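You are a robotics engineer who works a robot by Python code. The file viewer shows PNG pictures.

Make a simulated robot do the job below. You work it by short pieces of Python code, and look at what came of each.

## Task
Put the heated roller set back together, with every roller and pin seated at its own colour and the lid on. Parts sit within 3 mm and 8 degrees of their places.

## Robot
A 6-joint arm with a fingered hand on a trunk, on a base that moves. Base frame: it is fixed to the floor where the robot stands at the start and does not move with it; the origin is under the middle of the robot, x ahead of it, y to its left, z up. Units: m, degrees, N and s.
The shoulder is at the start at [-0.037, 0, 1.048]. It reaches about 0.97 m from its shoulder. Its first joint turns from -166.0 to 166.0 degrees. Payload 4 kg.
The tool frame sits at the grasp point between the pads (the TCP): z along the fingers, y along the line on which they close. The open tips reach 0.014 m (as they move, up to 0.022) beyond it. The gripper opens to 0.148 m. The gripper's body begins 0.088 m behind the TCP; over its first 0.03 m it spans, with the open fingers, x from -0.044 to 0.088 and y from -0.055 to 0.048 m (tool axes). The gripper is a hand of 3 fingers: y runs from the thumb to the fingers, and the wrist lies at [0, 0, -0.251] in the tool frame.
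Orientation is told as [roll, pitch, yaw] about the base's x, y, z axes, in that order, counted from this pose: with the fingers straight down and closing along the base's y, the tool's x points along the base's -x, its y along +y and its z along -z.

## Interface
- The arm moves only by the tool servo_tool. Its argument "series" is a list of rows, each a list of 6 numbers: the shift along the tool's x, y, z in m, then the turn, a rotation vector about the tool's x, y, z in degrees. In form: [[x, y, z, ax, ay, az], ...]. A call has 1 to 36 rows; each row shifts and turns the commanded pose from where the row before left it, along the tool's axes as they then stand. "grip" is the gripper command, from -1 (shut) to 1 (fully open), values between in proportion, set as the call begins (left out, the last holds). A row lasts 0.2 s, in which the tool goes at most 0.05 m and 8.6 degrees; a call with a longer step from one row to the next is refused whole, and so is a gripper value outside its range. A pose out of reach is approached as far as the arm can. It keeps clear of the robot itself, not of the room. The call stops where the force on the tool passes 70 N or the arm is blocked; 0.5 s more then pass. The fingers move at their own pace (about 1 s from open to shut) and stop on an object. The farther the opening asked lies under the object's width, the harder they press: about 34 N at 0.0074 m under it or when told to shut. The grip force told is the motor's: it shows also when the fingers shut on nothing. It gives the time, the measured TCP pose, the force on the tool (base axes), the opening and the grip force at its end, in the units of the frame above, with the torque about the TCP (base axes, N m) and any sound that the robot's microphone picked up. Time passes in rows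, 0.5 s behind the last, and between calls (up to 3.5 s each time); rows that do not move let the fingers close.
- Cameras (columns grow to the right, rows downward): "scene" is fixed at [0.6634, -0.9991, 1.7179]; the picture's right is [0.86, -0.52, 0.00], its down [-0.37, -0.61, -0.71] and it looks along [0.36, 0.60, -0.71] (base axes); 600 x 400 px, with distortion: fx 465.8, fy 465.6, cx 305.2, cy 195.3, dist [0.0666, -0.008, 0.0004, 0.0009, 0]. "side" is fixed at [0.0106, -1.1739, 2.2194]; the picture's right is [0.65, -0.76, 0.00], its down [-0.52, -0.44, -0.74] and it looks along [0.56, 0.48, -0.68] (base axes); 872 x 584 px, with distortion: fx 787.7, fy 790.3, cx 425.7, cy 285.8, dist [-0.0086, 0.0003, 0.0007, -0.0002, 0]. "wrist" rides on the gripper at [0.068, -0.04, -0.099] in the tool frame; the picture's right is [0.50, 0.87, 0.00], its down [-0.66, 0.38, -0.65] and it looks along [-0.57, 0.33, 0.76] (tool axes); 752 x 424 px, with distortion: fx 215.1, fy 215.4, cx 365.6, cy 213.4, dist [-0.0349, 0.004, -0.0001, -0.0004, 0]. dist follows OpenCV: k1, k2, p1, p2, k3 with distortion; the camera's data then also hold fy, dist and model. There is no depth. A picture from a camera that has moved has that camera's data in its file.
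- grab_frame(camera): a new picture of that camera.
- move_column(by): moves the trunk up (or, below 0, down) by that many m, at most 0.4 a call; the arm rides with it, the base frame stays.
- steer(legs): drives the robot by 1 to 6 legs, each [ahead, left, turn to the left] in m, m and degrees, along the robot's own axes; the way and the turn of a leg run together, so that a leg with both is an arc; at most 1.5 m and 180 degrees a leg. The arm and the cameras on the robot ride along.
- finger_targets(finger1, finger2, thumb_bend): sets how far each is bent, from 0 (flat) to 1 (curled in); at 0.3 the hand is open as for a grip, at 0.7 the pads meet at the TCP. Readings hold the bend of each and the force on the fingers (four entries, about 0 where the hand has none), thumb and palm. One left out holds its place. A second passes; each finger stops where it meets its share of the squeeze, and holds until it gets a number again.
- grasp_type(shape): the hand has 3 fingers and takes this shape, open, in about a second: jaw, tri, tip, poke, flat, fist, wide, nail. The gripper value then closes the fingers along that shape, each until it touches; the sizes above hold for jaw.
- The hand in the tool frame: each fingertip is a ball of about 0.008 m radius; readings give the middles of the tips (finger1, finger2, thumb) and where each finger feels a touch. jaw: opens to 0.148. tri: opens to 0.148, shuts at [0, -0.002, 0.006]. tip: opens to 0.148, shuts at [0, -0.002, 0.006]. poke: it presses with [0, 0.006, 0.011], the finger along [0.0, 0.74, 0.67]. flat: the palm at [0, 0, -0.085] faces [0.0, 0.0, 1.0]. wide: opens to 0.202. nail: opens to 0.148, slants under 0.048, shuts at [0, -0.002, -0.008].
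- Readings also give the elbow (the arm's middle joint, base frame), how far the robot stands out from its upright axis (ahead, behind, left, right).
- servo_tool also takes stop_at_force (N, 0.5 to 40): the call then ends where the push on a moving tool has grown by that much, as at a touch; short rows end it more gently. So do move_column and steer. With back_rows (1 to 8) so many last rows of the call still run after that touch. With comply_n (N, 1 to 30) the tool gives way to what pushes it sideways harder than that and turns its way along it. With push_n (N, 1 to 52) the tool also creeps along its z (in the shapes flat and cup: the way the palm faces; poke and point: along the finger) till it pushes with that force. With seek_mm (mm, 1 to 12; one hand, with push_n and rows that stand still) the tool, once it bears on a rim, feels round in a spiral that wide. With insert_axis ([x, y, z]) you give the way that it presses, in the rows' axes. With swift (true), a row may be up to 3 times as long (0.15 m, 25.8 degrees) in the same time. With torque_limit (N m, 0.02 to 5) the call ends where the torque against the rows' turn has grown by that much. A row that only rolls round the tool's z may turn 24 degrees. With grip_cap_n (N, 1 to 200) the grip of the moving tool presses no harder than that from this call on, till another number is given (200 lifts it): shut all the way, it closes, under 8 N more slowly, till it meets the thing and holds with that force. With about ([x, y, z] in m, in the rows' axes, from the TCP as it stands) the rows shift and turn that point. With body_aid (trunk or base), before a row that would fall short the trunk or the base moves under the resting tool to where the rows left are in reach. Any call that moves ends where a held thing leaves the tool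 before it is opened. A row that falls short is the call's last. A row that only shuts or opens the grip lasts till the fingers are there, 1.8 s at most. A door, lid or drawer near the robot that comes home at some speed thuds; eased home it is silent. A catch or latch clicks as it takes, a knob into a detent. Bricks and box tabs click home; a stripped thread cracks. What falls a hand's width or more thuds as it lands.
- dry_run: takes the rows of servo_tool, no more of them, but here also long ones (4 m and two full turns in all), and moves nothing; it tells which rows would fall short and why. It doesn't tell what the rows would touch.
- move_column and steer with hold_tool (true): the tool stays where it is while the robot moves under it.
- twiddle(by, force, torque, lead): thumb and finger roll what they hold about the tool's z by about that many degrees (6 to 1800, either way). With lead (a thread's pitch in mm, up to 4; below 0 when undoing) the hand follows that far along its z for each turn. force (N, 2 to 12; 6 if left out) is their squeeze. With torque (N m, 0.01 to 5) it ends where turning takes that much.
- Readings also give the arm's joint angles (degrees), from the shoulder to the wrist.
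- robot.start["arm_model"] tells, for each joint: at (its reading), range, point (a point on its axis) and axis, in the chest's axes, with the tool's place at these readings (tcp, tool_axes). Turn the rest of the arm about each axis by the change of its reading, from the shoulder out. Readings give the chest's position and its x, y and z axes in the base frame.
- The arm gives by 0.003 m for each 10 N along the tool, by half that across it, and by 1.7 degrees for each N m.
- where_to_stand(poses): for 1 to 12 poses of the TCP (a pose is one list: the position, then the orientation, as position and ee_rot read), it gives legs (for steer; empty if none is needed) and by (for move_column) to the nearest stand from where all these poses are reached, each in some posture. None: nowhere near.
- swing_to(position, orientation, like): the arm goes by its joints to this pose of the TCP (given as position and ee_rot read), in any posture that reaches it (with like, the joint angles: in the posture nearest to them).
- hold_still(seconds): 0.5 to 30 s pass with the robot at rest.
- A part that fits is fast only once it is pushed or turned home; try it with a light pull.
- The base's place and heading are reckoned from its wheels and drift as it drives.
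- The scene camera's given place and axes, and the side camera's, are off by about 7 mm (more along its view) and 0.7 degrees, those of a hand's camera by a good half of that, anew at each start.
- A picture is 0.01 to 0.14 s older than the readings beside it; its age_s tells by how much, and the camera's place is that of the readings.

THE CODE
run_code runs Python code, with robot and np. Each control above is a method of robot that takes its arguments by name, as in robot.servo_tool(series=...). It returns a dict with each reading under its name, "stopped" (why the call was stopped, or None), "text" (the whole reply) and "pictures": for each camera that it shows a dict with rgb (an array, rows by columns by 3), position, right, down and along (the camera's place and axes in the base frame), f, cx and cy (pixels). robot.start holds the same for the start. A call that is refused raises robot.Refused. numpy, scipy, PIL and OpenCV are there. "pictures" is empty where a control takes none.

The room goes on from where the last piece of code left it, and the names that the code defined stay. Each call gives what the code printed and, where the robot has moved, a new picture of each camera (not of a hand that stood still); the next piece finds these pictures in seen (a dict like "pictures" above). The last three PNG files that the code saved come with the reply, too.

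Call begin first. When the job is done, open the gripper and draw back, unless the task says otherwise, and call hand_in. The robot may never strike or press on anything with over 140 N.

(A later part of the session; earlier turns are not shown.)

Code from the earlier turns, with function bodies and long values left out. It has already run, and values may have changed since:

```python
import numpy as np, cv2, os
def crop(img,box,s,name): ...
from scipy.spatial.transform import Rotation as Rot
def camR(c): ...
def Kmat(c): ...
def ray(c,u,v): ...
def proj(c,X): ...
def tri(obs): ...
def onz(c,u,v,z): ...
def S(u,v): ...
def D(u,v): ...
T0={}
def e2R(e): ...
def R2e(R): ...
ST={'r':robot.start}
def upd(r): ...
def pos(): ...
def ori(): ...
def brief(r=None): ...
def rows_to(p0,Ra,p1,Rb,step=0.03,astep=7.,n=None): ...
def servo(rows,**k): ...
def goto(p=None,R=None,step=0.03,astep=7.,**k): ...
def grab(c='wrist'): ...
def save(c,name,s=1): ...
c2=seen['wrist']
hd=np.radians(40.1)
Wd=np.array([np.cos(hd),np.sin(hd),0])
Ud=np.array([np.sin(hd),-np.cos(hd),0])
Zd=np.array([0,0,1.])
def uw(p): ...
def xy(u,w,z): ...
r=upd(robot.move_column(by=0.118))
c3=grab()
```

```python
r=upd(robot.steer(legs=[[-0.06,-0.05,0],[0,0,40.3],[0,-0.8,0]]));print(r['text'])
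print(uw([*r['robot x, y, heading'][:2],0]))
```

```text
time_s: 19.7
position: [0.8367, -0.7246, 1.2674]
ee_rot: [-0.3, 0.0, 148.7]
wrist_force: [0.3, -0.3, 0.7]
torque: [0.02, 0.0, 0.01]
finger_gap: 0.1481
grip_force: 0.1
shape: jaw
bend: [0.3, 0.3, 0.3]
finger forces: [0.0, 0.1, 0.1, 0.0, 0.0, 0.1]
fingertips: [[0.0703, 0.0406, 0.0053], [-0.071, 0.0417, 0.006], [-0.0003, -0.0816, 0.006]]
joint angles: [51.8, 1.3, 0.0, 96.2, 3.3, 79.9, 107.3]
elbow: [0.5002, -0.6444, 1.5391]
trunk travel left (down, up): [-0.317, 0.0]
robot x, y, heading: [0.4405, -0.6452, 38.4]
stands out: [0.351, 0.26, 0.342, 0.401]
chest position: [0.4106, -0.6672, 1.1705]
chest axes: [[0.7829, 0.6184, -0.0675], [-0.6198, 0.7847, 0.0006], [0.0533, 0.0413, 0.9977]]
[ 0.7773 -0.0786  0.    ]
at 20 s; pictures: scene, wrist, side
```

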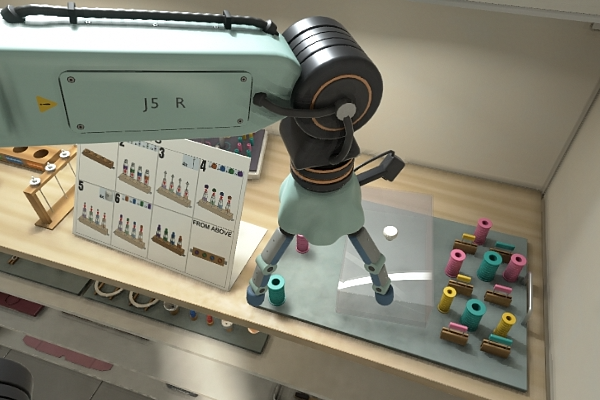

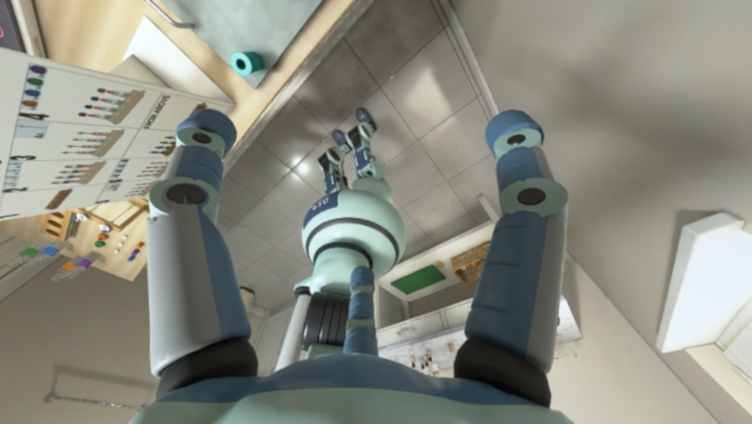

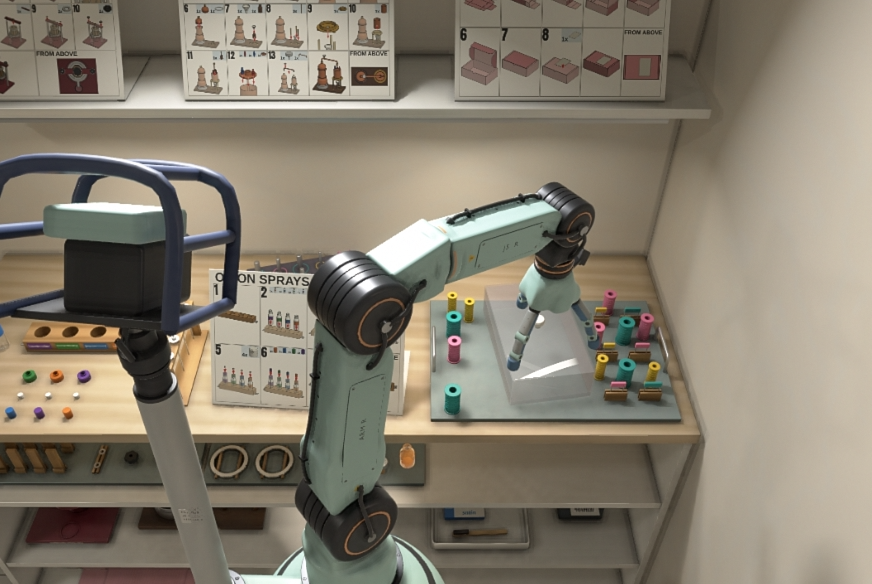

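```python
def base():
    x,y,h=ST['r']['robot x, y, heading'];return np.array([x,y,0]),np.radians(h)
def rob(x,y,z):
    b,h=base();return b+np.array([x*np.cos(h)-y*np.sin(h),x*np.sin(h)+y*np.cos(h),z])
def torob(p):
    b,h=base();d=np.array(p)-b;return np.array([d[0]*np.cos(h)+d[1]*np.sin(h),-d[0]*np.sin(h)+d[1]*np.cos(h),d[2]])
r=goto(rob(-0.03,-0.42,1.2),e2R([0,0,38.4+60]));brief();print(r['stands out'])
c4=grab();crop(c4['rgb'],(200,20,520,340),3,'a.png')
```

```text
t 22.4 p [0.6757, -0.9932, 1.1991] e [-0.3, -0.2, 98.2] F [0.2, 0.7, 0.0] T [-0.01, -0.03, -0.04] gap 0.1481 gf 0.0 stop None 
   q [96.0, 7.7, 0.0, 103.2, 4.3, 69.7, 112.5] elb [0.4998, -0.7059, 1.5329] base [0.4404, -0.6451, 38.4] trunk [-0.317, 0.0]
[0.26, 0.26, 0.343, 0.531]
at 22 s; pictures: scene, wrist, side, a.png
```

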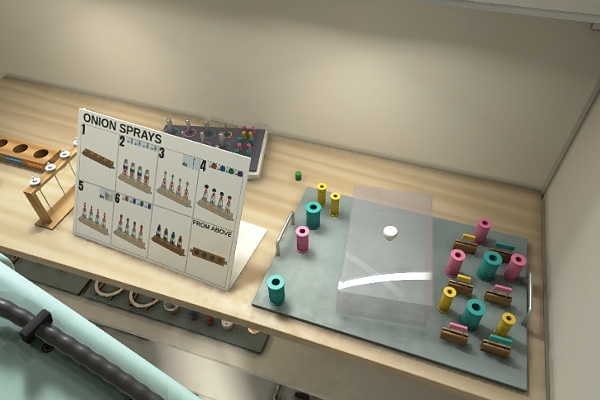

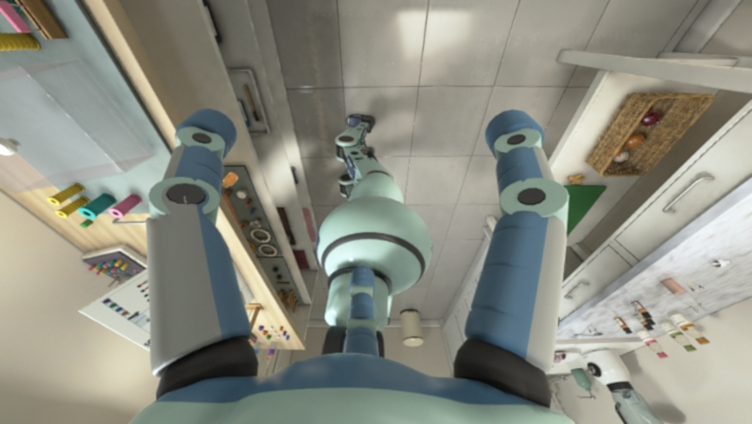

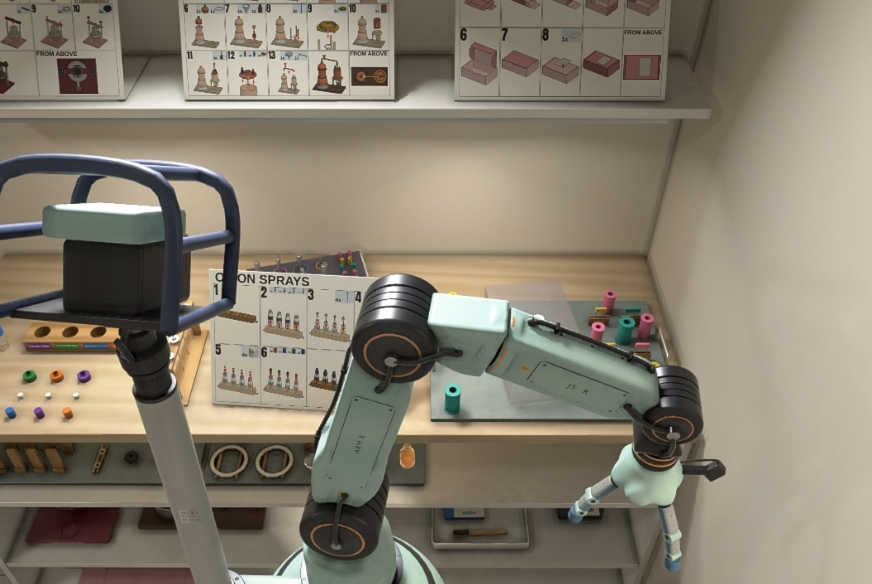

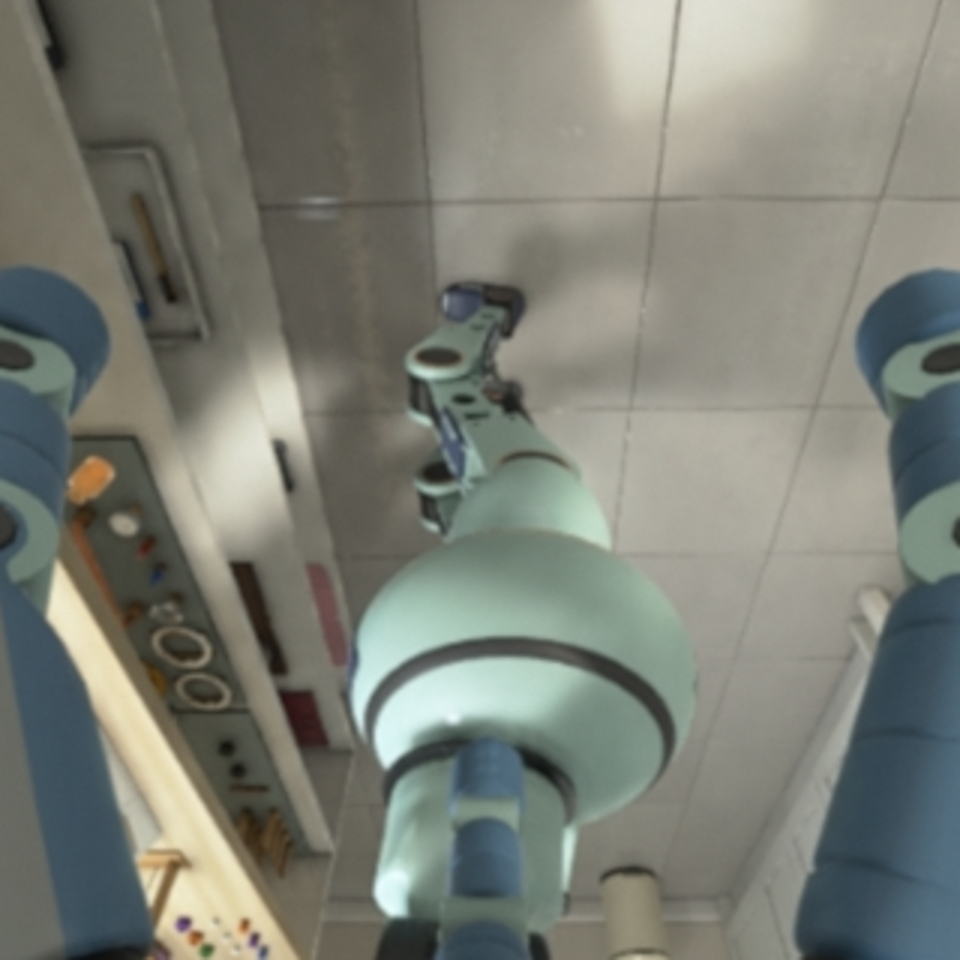

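```python
AM=robot.start['arm_model']
JI=[0,1,3,4,5,6]
def fk_chest(q):
    R=np.eye(3);t=np.zeros(3);pts_=[]
    for i in range(7):
        p=np.array(AM['point'][i]);pts_.append(R@p+t)
        if i==2: continue
        a=np.array(AM['axis'][i]);a=a/np.linalg.norm(a)
        Ri=Rot.from_rotvec(a*np.radians(q[i]-AM['at'][i])).as_matrix()
        t=R@(p-Ri@p)+t;R=R@Ri
    return R@np.array(AM['tcp'])+t,R@np.array(AM['tool_axes']).T,pts_
def chest(): return np.array(ST['r']['chest position']),np.array(ST['r']['chest axes']).T
def fk(q,ch=None):
    cp,cR=ch or chest();p,R,ps=fk_chest(q);return cp+cR@p,cR@R,[cp+cR@x for x in ps]
p,R,ps=fk(ST['r']['joint angles']);print(p,R2e(R),ps[3],ps[5],ps[1])
print('lens',np.linalg.norm(ps[3]-ps[1]),np.linalg.norm(ps[5]-ps[3]),np.linalg.norm(p-ps[5]))
def shoulder():
    cp,cR=chest();return cp+cR@np.array([0.03,0,0])
def azim(p):
    d=np.array(p)-shoulder();return np.degrees(np.arctan2(d[1],d[0]))
def wrap(a): return (a+180)%360-180
def yaw_path(p1,yaw1):
    # yaw change that keeps joint 6 in range
    q6=ST['r']['joint angles'][6];y0=ST['r']['ee_rot'][2]
    daz=wrap(azim(p1)-azim(pos()))
    dy=wrap(yaw1-y0)
    q=q6-dy+daz
    if q>172: dy+=360
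    elif q<-172: dy-=360
    return dy,q6-dy+daz
def rows_path(poses):
    rows=[]
    for (pa,Ra),(pb,Rb) in zip(poses[:-1],poses[1:]): rows+=rows_to(pa,Ra,pb,Rb,n=1)
    return rows
def goyaw(p1,yaw1,step=0.035,astep=8.,**k):
    p1=np.array(p1,float);p0=pos();e0=np.array(ST['r']['ee_rot'],float)
    dy,q=yaw_path(p1,yaw1)
    n=int(max(1,np.ceil(np.linalg.norm(p1-p0)/step),np.ceil(np.linalg.norm([e0[0],e0[1],dy])/astep)))
    poses=[(p0+(p1-p0)*i/n,e2R([e0[0]*(1-i/n),e0[1]*(1-i/n),e0[2]+dy*i/n])) for i in range(n+1)]
    return servo(rows_path(poses),**k)
r=goyaw(rob(0.30,-0.30,1.2),250);brief()
r=goyaw(rob(0.45,-0.25,1.19),8);brief()
cA=grab();save(cA,'a.png',2)
```

```text
[ 0.6769 -0.9942  1.1995] [-0.113  -0.2002 98.286 ] [ 0.5015 -0.7071  1.5352] [ 0.6766 -0.9952  1.4501] [ 0.4351 -0.6482  1.1696]
lens 0.376283730284962 0.34769441512344834 0.2506494454250402
t 26.8 p [0.8641, -0.6925, 1.2001] e [-0.3, -0.4, -109.6] F [0.8, 0.2, -0.7] T [-0.01, -0.03, -0.01] gap 0.1481 gf 0.0 stop None 
   q [45.9, 6.2, 0.0, 101.1, 2.5, 70.3, 11.2] elb [0.5309, -0.6447, 1.5348] base [0.4404, -0.645, 38.4] trunk [-0.317, 0.0]
t 30.2 p [0.9494, -0.5627, 1.1894] e [-0.2, 0.0, 7.8] F [-0.4, 0.5, -0.1] T [0.0, 0.03, -0.01] gap 0.1481 gf 0.0 stop None 
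   q [29.9, 19.4, 0.0, 83.4, 1.8, 73.8, -89.9] elb [0.61, -0.6078, 1.4989] base [0.4404, -0.645, 38.4] trunk [-0.317, 0.0]
at 30 s; pictures: scene, wrist, side, a.png
```

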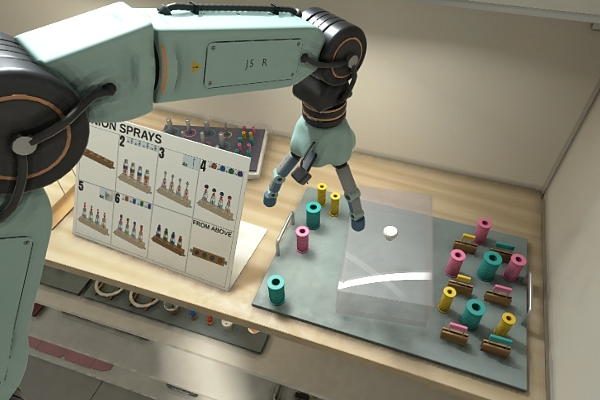

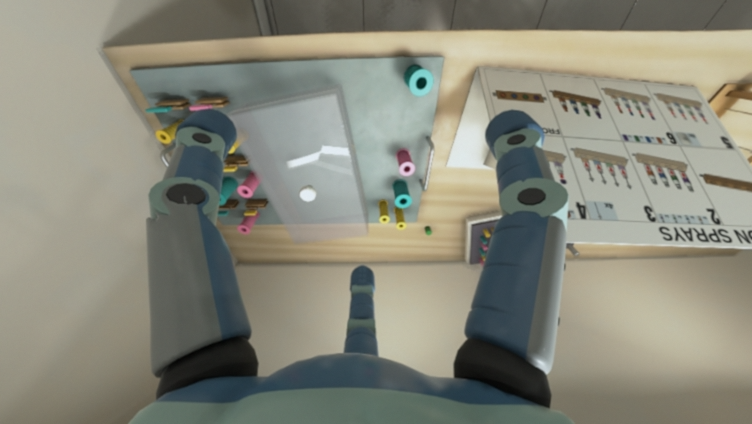

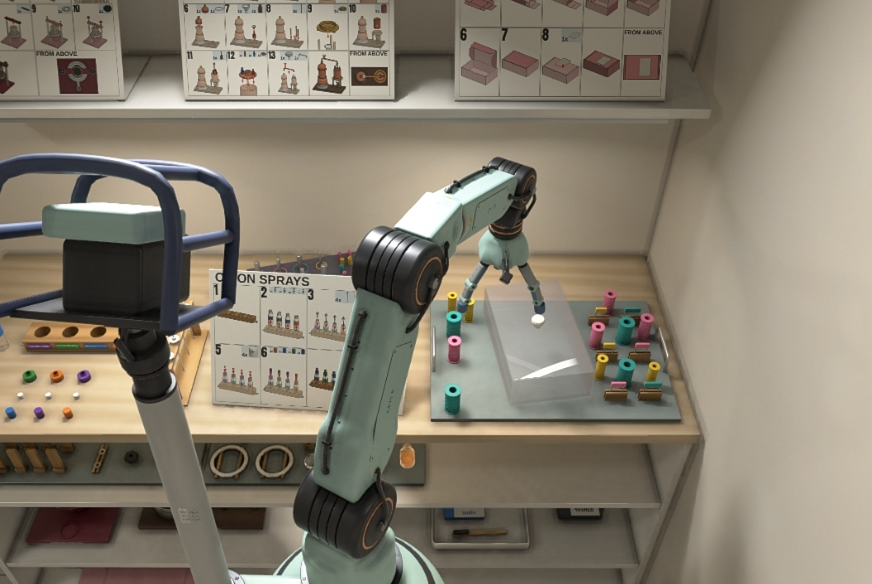

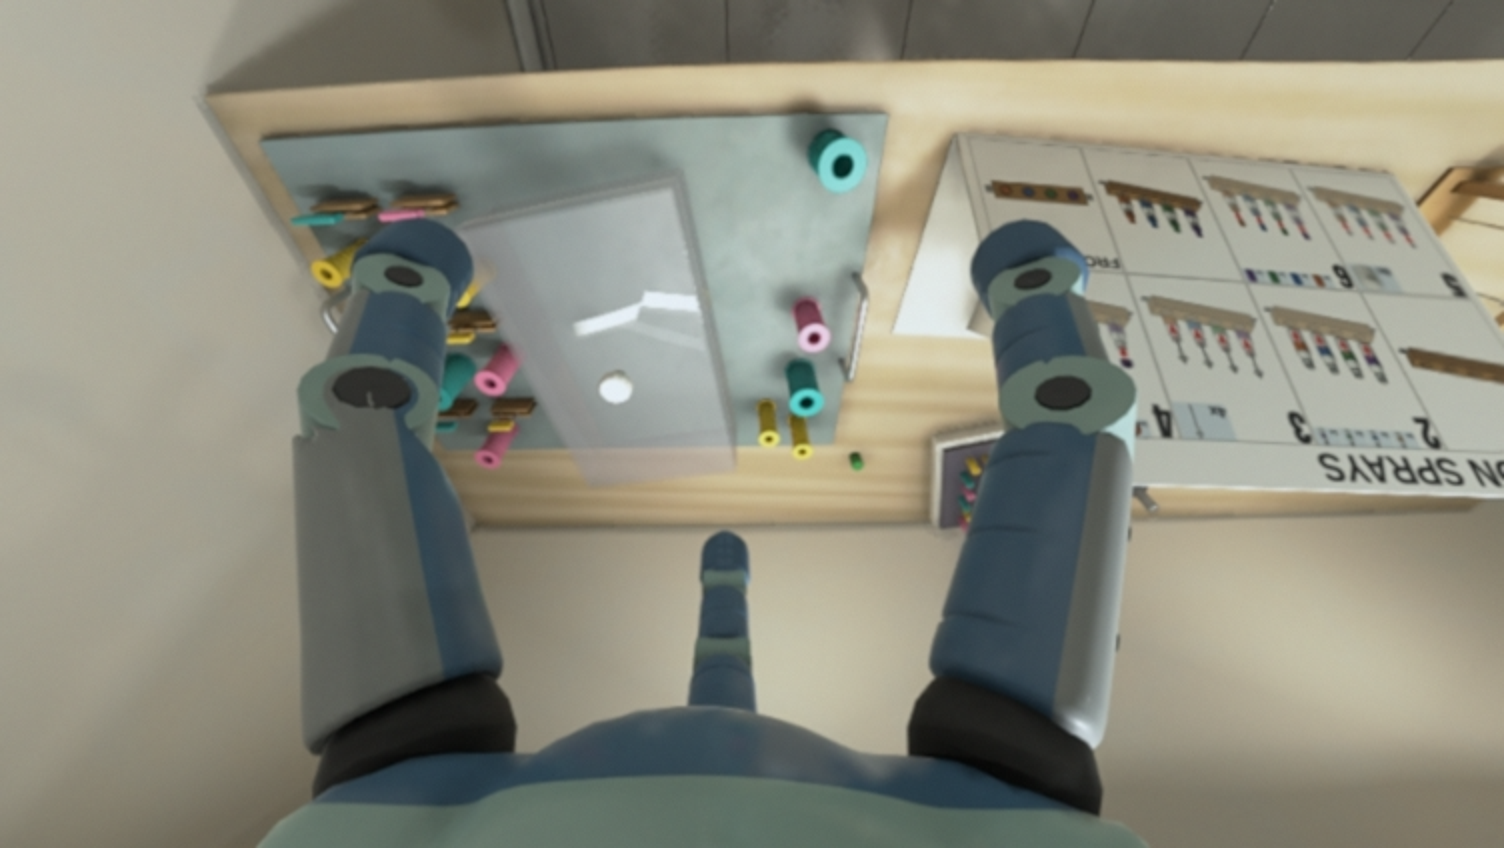

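```python
r=goyaw(rob(0.45,-0.45,1.12),8);brief()
cB=grab();save(cB,'b.png',2)
r=goyaw(rob(0.42,-0.25,1.19),8)
r=goyaw(rob(0.55,0.0,1.19),8);brief()
cC=grab();save(cC,'c.png',2)
```

```text
t 32.0 p [1.0719, -0.7177, 1.1171] e [0.1, -0.2, 7.9] F [-0.6, -0.6, 0.3] T [0.01, 0.03, 0.01] gap 0.1481 gf 0.1 stop None 
   q [45.6, 42.9, 0.0, 56.6, 3.0, 77.7, -105.8] elb [0.7285, -0.6728, 1.404] base [0.4405, -0.6451, 38.4] trunk [-0.317, 0.0]
t 36.1 p [0.8684, -0.3053, 1.1927] e [0.2, 0.4, 8.5] F [0.6, 0.6, -0.1] T [-0.06, 0.0, -0.04] gap 0.1481 gf 0.1 stop None 
   q [0.2, 24.0, 0.0, 74.8, 0.4, 77.5, -60.5] elb [0.5976, -0.5206, 1.4827] base [0.4404, -0.6451, 38.4] trunk [-0.317, 0.0]
at 36 s; pictures: scene, wrist, side, b.png, c.png
```

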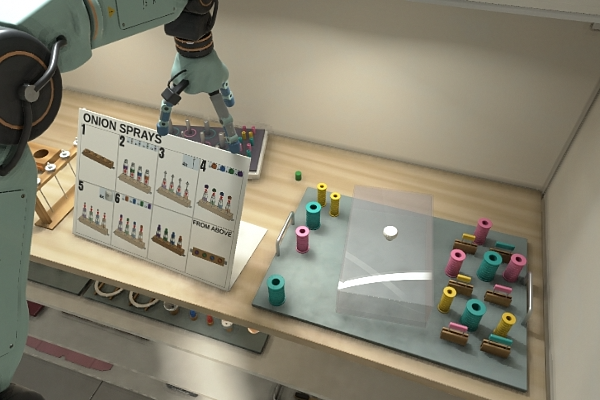

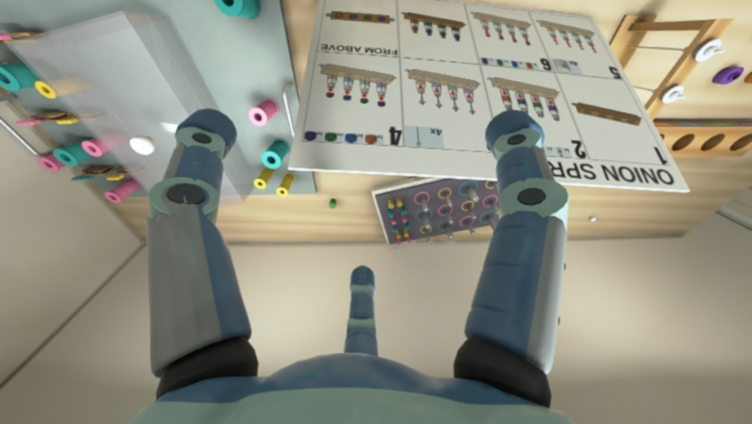

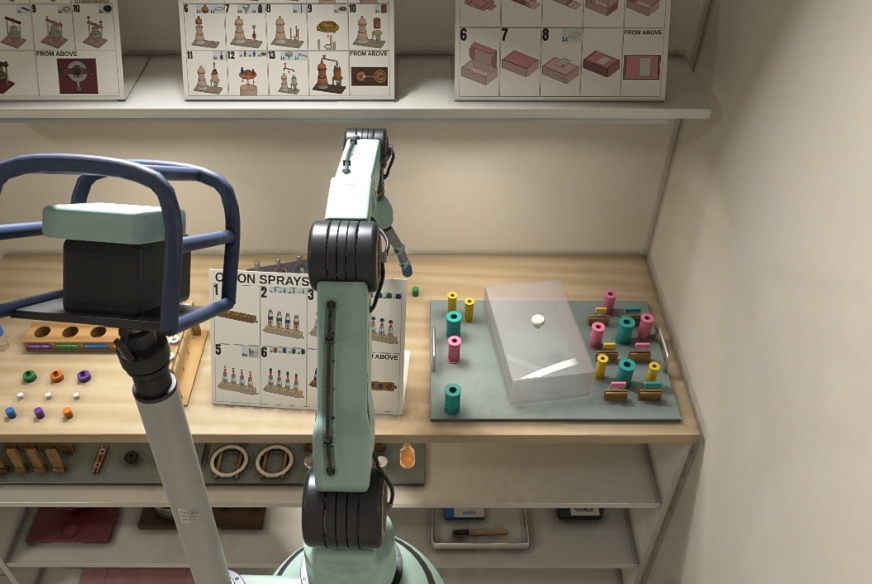

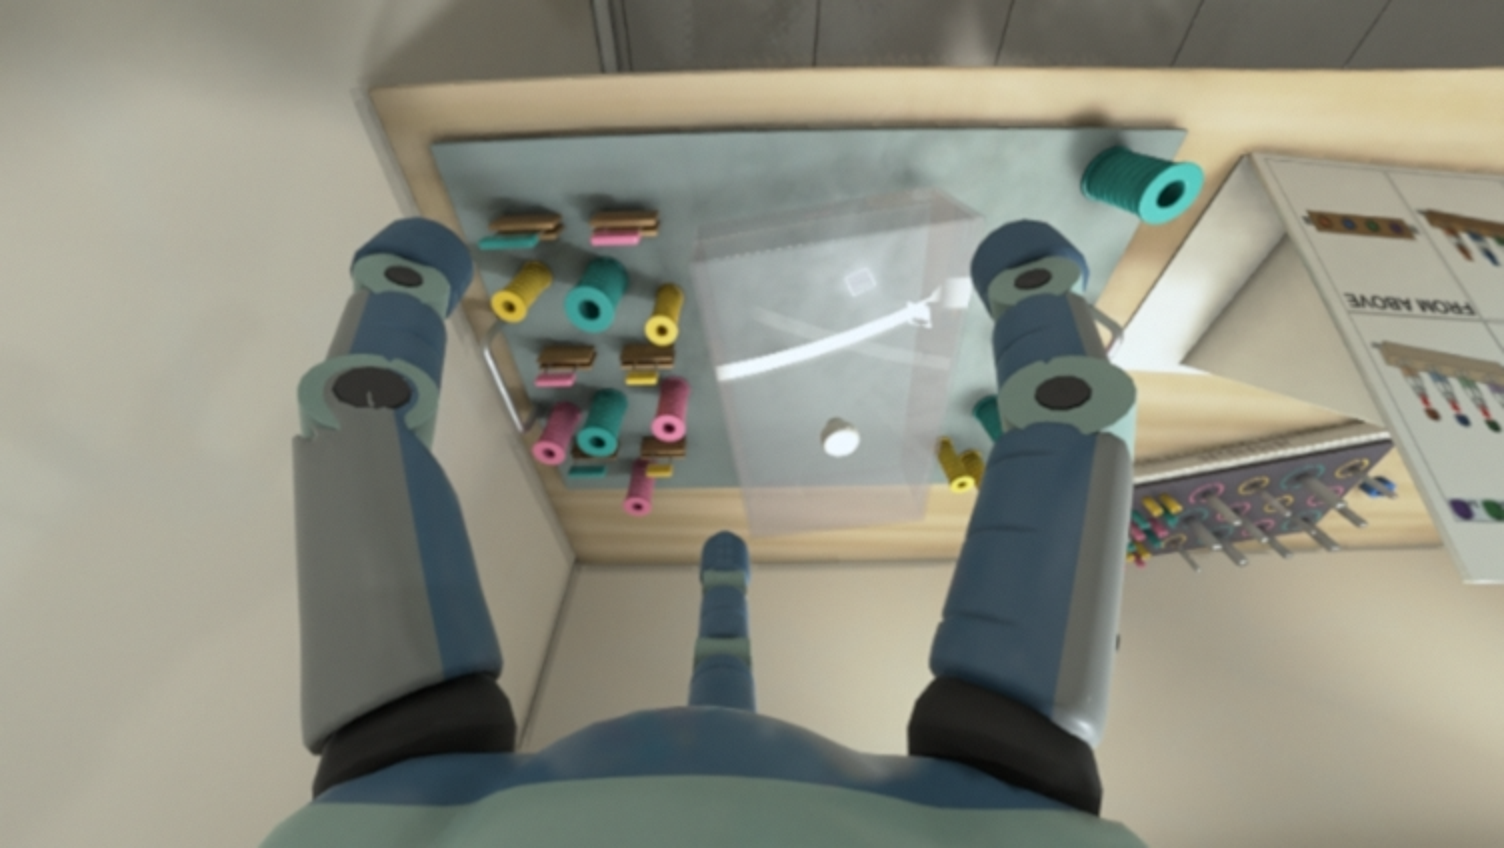

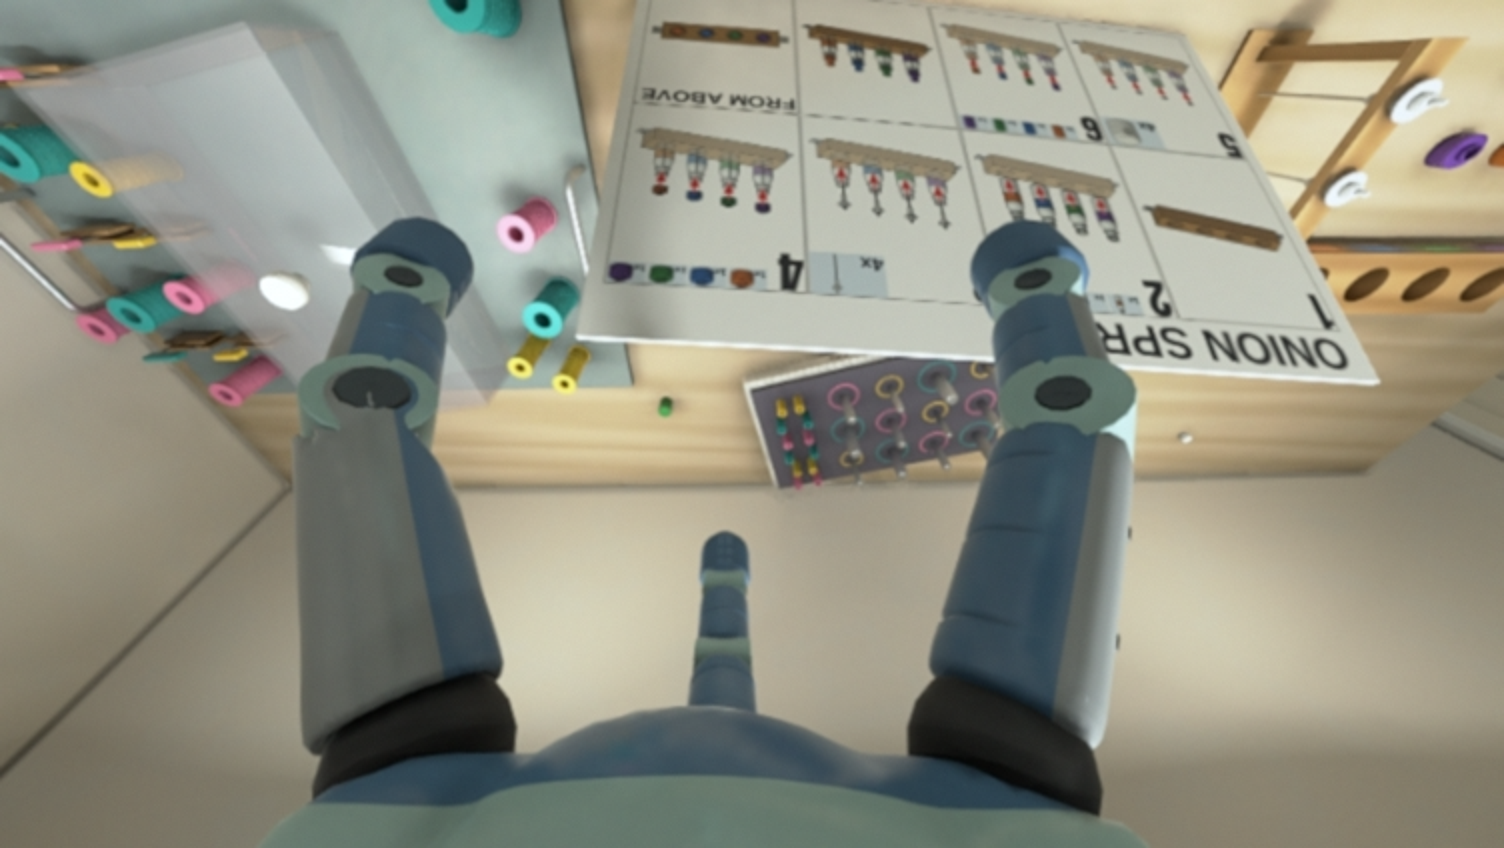

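```python
def H(c,u,v,s=2): return (c,(u+.5)/s-.5,(v+.5)/s-.5)
Q={'trayFL':[H(cA,887,114),H(cB,1187,130)],'trayFR':[H(cA,262,141),H(cB,433,145)],'trayBL':[H(cA,835,444),H(cC,631,386)],
'cntFR':[H(cA,207,97),H(cB,371,91)],'cntBR':[H(cA,474,528),H(cB,577,561),H(cC,290,487)],
't2':[H(cA,842,166),H(cB,1171,193),H(cC,454,7)],'p1':[H(cA,814,338),H(cC,517,233)],'t1':[H(cA,806,402),H(cC,543,319)],'y2':[H(cA,769,439),H(cB,962,484),H(cC,521,368)],
'p2':[H(cA,488,459),H(cB,638,506),H(cC,226,394)],'p3':[H(cA,490,383),H(cB,669,427),H(cC,183,297)],'y4':[H(cA,326,273),H(cB,509,306)],'knob':[H(cA,615,389),H(cB,841,440),H(cC,283,292)],
'signTR':[H(cB,1464,582),H(cC,578,337)],'signBR':[H(cA,957,134),H(cB,1250,154)],'signfoot':[H(cA,893,333)]*1,
'baseFR':[H(cA,932,437),H(cC,743,382)],'baseBR':[H(cA,932,527),H(cC,774,488)],'green':[H(cA,857,464),H(cC,664,409)]}
for k,o in Q.items():
    if len(o)>1:
        X,e=tri(o);print(k,uw(X),torob(X),e)
print('signTL',uw(onz(*H(cC,1378,381),1.11)))
```

```text
trayFL [0.915  0.3216 0.86  ] [ 0.4041 -0.1259  0.86  ] [0.0003, 0.0003]
trayFR [1.4525 0.3139 0.854 ] [ 0.4124 -0.6634  0.854 ] [0.0003, 0.0003]
trayBL [0.9179 0.6829 0.8663] [ 0.7654 -0.1182  0.8663] [0.0, 0.0]
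cntFR [1.4873 0.2806 0.8438] [ 0.3801 -0.6992  0.8438] [0.0004, 0.0004]
cntBR [1.5041 0.8714 0.8464] [ 0.9712 -0.6985  0.8464] [0.0044, 0.0029, 0.0015]
t2 [0.9611 0.3494 0.9224] [ 0.4333 -0.1712  0.9224] [0.0014, 0.0021, 0.0034]
p1 [0.9694 0.4909 0.9206] [ 0.575  -0.1753  0.9206] [0.0012, 0.0012]
t1 [0.9715 0.5681 0.9201] [ 0.6522 -0.1751  0.9201] [0.0011, 0.0011]
y2 [1.0102 0.6198 0.9212] [ 0.7051 -0.2122  0.9212] [0.0007, 0.0004, 0.001]
p2 [1.3504 0.6404 0.921 ] [ 0.7357 -0.5517  0.921 ] [0.0007, 0.0009, 0.0016]
p3 [1.3021 0.5304 0.921 ] [ 0.6243 -0.5067  0.921 ] [0.0007, 0.0003, 0.0009]
y4 [1.405  0.4095 0.9196] [ 0.5065 -0.6131  0.9196] [0.0002, 0.0002]
knob [1.1572 0.5147 0.9618] [ 0.6044 -0.3623  0.9618] [0.0008, 0.0002, 0.0008]
signTR [0.8653 0.4857 1.1125] [ 0.5667 -0.0714  1.1125] [0.0015, 0.0015]
signBR [0.8508 0.3378 0.8538] [ 0.4184 -0.0613  0.8538] [0.0001, 0.0001]
baseFR [0.783  0.6885 0.854 ] [0.767  0.0169 0.854 ] [0.0015, 0.0015]
baseBR [0.7406 0.8675 0.8708] [0.9447 0.0646 0.8708] [0.0003, 0.0003]
green [0.8831 0.7192 0.8679] [ 0.8007 -0.0823  0.8679] [0.0011, 0.0011]
signTL [0.4421 0.5225 1.11  ]
at 36 s; pictures: none, as the robot has not moved
```

```python
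r=goyaw(rob(0.40,-0.15,1.2),8)
r=goyaw(rob(0.12,-0.40,1.2),-60);brief()
b0,h0=base()
def fwd(): 
    b,h=base();return float((b-b0)@np.array([np.cos(h0),np.sin(h0),0]))
for leg in ([-0.04,0,0],[0.04,0,0],[0.04,0,0],[0.04,0,0]):
    t=ST['r']['time_s'];r=upd(robot.steer(legs=[leg]));print(leg,round(r['time_s']-t,2),round(fwd(),4),r['stopped'],r['robot x, y, heading'],r['stands out'])
```

```text
t 40.8 p [0.7787, -0.8862, 1.2017] e [0.2, -0.3, -60.2] F [-0.6, 0.7, 0.1] T [-0.01, -0.02, -0.03] gap 0.1481 gf 0.1 stop None 
   q [75.4, 5.4, 0.0, 104.0, 3.9, 69.3, -68.2] elb [0.5111, -0.6762, 1.5366] base [0.4404, -0.645, 38.4] trunk [-0.317, 0.0]
[-0.04, 0, 0] 1.4 -0.039 None [0.4086, -0.6677, 38.6] [0.26, 0.26, 0.343, 0.488]
[0.04, 0, 0] 1.5 -0.0006 None [0.4385, -0.6436, 38.1] [0.26, 0.26, 0.343, 0.488]
[0.04, 0, 0] 1.5 0.0386 None [0.4702, -0.6204, 38.5] [0.26, 0.26, 0.343, 0.488]
[0.04, 0, 0] 1.5 0.0801 None [0.5018, -0.5935, 38.2] [0.26, 0.26, 0.343, 0.488]
at 47 s; pictures: scene, wrist, side
```

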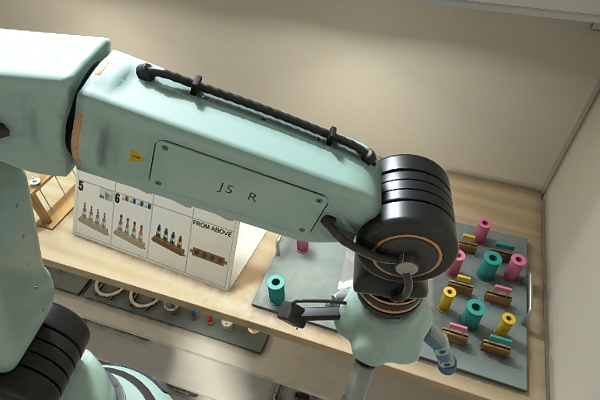

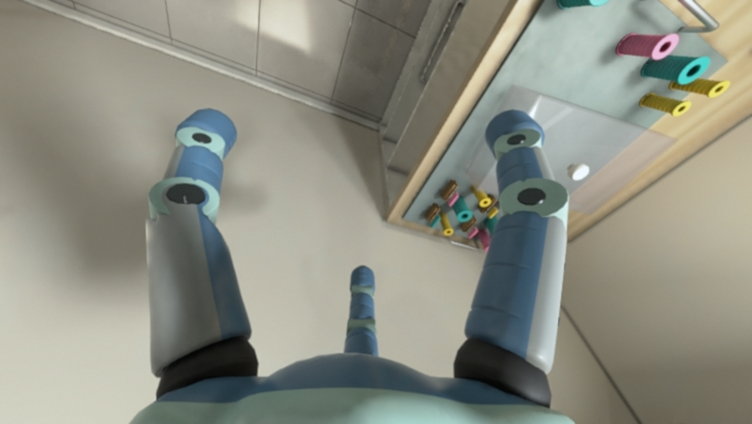

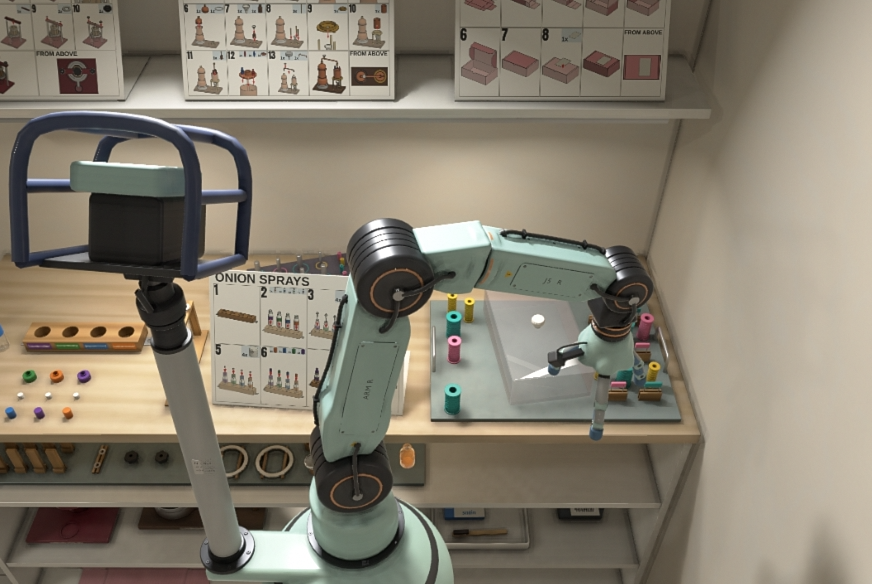

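```python
r=goyaw(rob(0.02,-0.42,1.2),38.2+60);brief()
for leg in ([-0.16,0,0],[0.16,0,0]):
    t=ST['r']['time_s'];r=upd(robot.steer(legs=[leg]));print(leg,round(r['time_s']-t,2),round(fwd(),4),r['stopped'],r['robot x, y, heading'],r['stands out'])
c4=grab();crop(c4['rgb'],(200,20,520,340),3,'a.png')
```

```text
t 52.3 p [0.7782, -0.9113, 1.2013] e [0.1, 0.1, 98.0] F [-0.2, 0.3, -0.5] T [0.01, 0.05, 0.01] gap 0.1481 gf 0.0 stop None 
   q [88.9, 6.8, 0.0, 103.4, 3.9, 69.6, 120.1] elb [0.5676, -0.6458, 1.5335] base [0.5019, -0.5934, 38.2] trunk [-0.317, 0.0]
[-0.16, 0, 0] 2.0 -0.0819 None [0.375, -0.6944, 38.0] [0.26, 0.26, 0.343, 0.528]
[0.16, 0, 0] 2.0 0.0806 None [0.5055, -0.5974, 37.7] [0.26, 0.26, 0.343, 0.528]
at 56 s; pictures: scene, wrist, side, a.png
```

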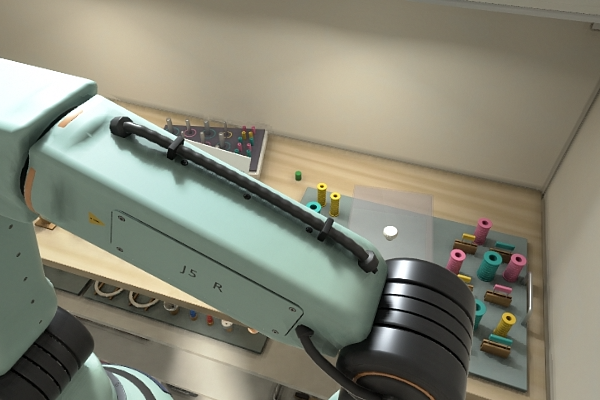

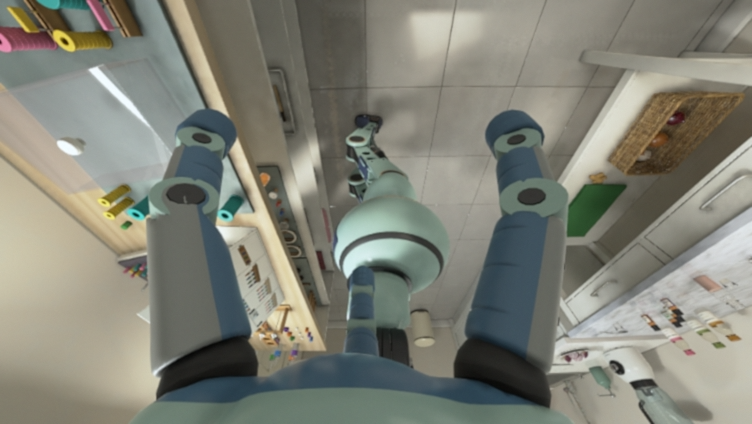

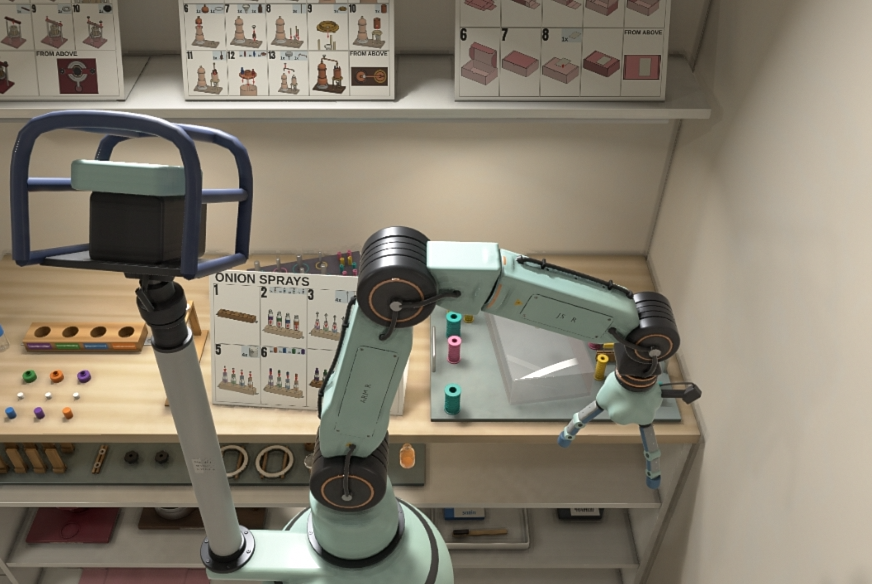

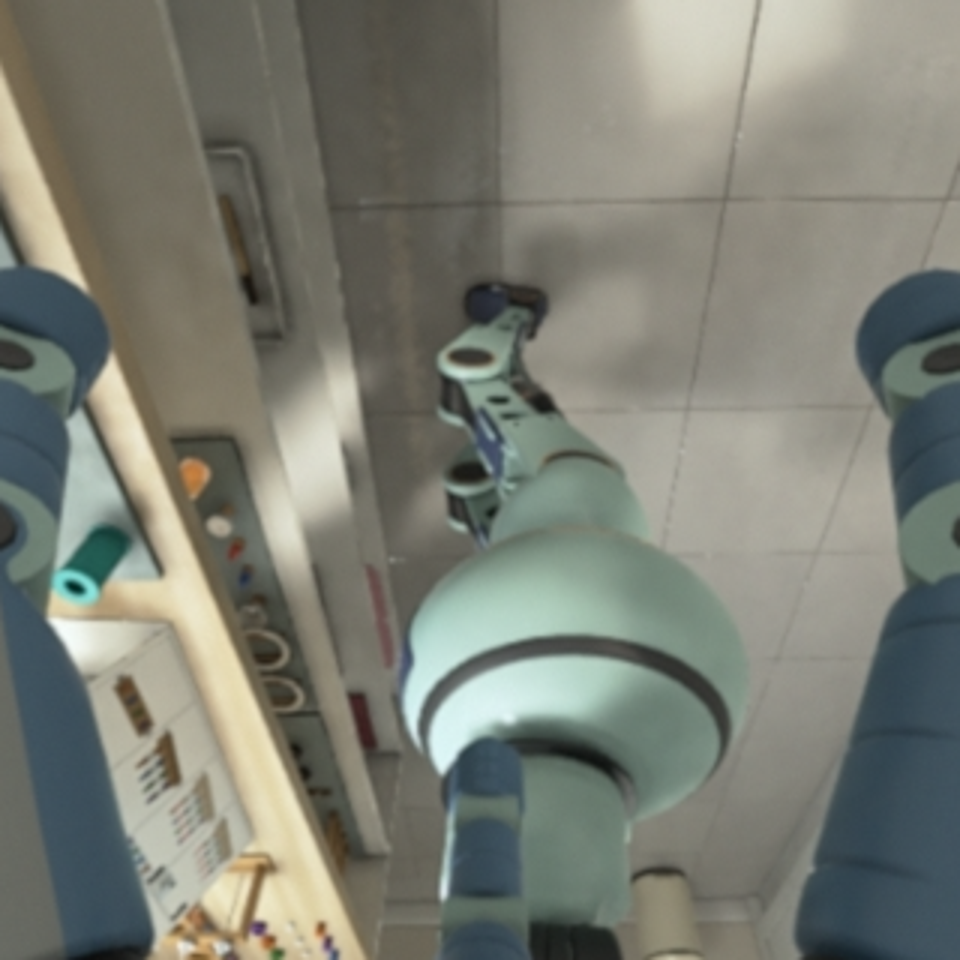

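```python
def on_roby(c,u,v,y):
    o,d=ray(c,u,v);o_=torob(o);d_=torob(o+d)-o_;return o_+d_*(y-o_[1])/d_[1]
f=lambda u,v:(200+u/3,20+v/3)
for nm,uv,y in [('kneeR',f(440,360),-0.17),('kneeR',f(440,410),-0.07),('kneeL',f(447,480),0.07),('kneeL',f(447,515),0.17),('ball front',f(403,690),0),('ball back',f(748,680),0),('ball bottom',f(570,530),-0.1)]:
    print(nm,on_roby(c4,*uv,y))
print('toe',torob(onz(c4,*f(465,300),0.03)),'heel',torob(onz(c4,*f(548,300),0.03)))
for uv in [f(298,0),f(330,208),f(385,555)]: print('shelf base',torob(onz(c4,*uv,0.0)),torob(onz(c4,*uv,0.08)))
for uv in [f(20,70),f(180,490),f(340,930)]: print('counter edge',torob(onz(c4,*uv,0.85)))
```

```text
kneeR [ 0.095  -0.17    0.4875]
kneeR [ 0.1047 -0.07    0.4245]
kneeL [0.1032 0.07   0.3908]
kneeL [0.1105 0.17   0.3473]
ball front [ 0.1141 -0.      0.8891]
ball back [-0.2301  0.      0.8766]
ball bottom [-0.0536 -0.1     0.7604]
toe [ 0.082  -0.1039  0.03  ] heel [-0.0756 -0.1043  0.03  ]
shelf base [ 0.3248 -0.5413  0.    ] [ 0.3062 -0.5384  0.08  ]
shelf base [ 0.3205 -0.2554  0.    ] [ 0.3022 -0.2701  0.08  ]
shelf base [0.308  0.5373 0.    ] [0.2905 0.4738 0.08  ]
counter edge [ 0.2889 -0.4837  0.85  ]
counter edge [ 0.2836 -0.2063  0.85  ]
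counter edge [0.2958 0.7007 0.85  ]
at 56 s; pictures: none, as the robot has not moved
```

```python
for leg in ([0,0.045,0],[0,-0.16,0],[0,0.16,0]):
    t=ST['r']['time_s'];r=upd(robot.steer(legs=[leg]));print(leg,round(r['time_s']-t,2),round(fwd(),4),r['stopped'],r['robot x, y, heading'],r['stands out'],r['wrist_force'])
```

```text
[0, 0.045, 0] 1.4 0.085 None [0.478, -0.5556, 37.8] [0.26, 0.26, 0.343, 0.528] [-0.3, 0.6, 0.7]
[0, -0.16, 0] 2.2 0.0785 None [0.5722, -0.6849, 37.4] [0.26, 0.26, 0.343, 0.528] [-1.4, 0.4, 0.1]
[0, 0.16, 0] 1.9 0.0836 None [0.4768, -0.5563, 37.3] [0.26, 0.26, 0.345, 0.527] [0.5, 0.7, 0.0]
at 62 s; pictures: scene, wrist, side
```

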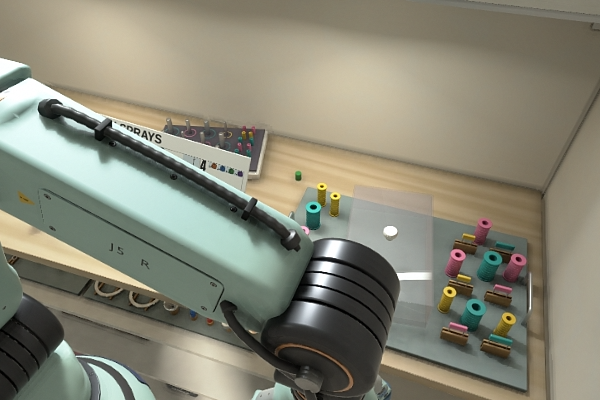

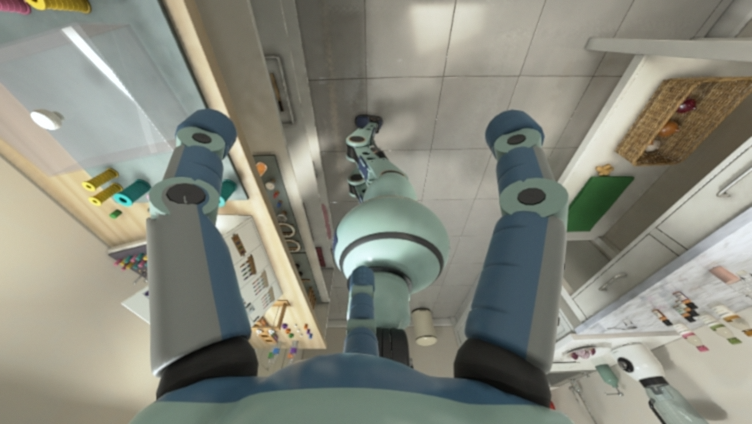

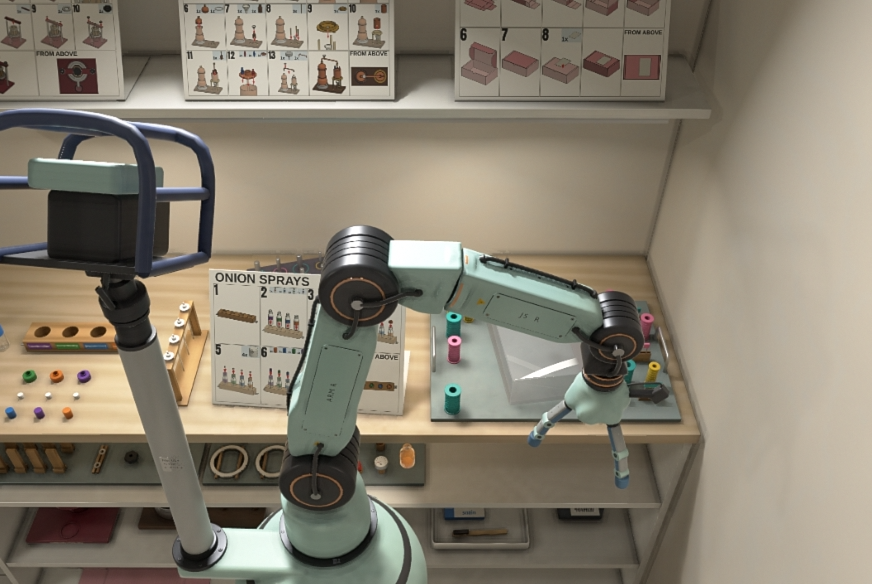

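```python
def drive_to(x,y,hdg=None,**k):
    b,h=base();d=torob([x,y,0]);dh=0 if hdg is None else wrap(hdg-np.degrees(h))
    t=ST['r']['time_s'];r=upd(robot.steer(legs=[[float(d[0]),float(d[1]),float(dh)]],**k));return r,round(r['time_s']-t,2),d
A_=np.array([0.4768,-0.5563]);B_=np.array([0.5722,-0.6849]);C_=A_-0.16*np.array([np.cos(h0),np.sin(h0)])
r=upd(robot.hold_still(seconds=0.5))
for nm,p in [('wall',B_),('away',A_)]*3+[('back',C_),('fwd',A_)]*3:
    r,dt,d=drive_to(*p);print(nm,dt,d[:2],r['stopped'],r['robot x, y, heading'])
```

```text
wall 2.1 [-0.0005 -0.1603] None [0.5722, -0.6815, 37.4]
away 1.9 [0.0003 0.1574] None [0.4736, -0.5596, 37.5]
wall 2.1 [ 0.0019 -0.1594] None [0.5744, -0.6782, 37.3]
away 2.1 [-0.0038  0.1561] None [0.4759, -0.5589, 37.5]
wall 2.3 [-0.0003 -0.1586] None [0.5708, -0.6837, 37.0]
away 2.2 [0.0016 0.1583] None [0.475, -0.5536, 36.8]
back 2.0 [-0.1601 -0.0077] None [0.3579, -0.6549, 36.3]
fwd 1.9 [0.1542 0.0091] None [0.4709, -0.5597, 36.7]
back 2.0 [-0.1532 -0.0055] None [0.3553, -0.6539, 36.9]
fwd 2.1 [0.1558 0.0051] None [0.4763, -0.5542, 36.8]
back 2.0 [-0.1608 -0.0064] None [0.3561, -0.6555, 37.0]
fwd 2.0 [0.1561 0.0066] None [0.4713, -0.5596, 36.8]
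at 87 s; pictures: scene, wrist, side
```

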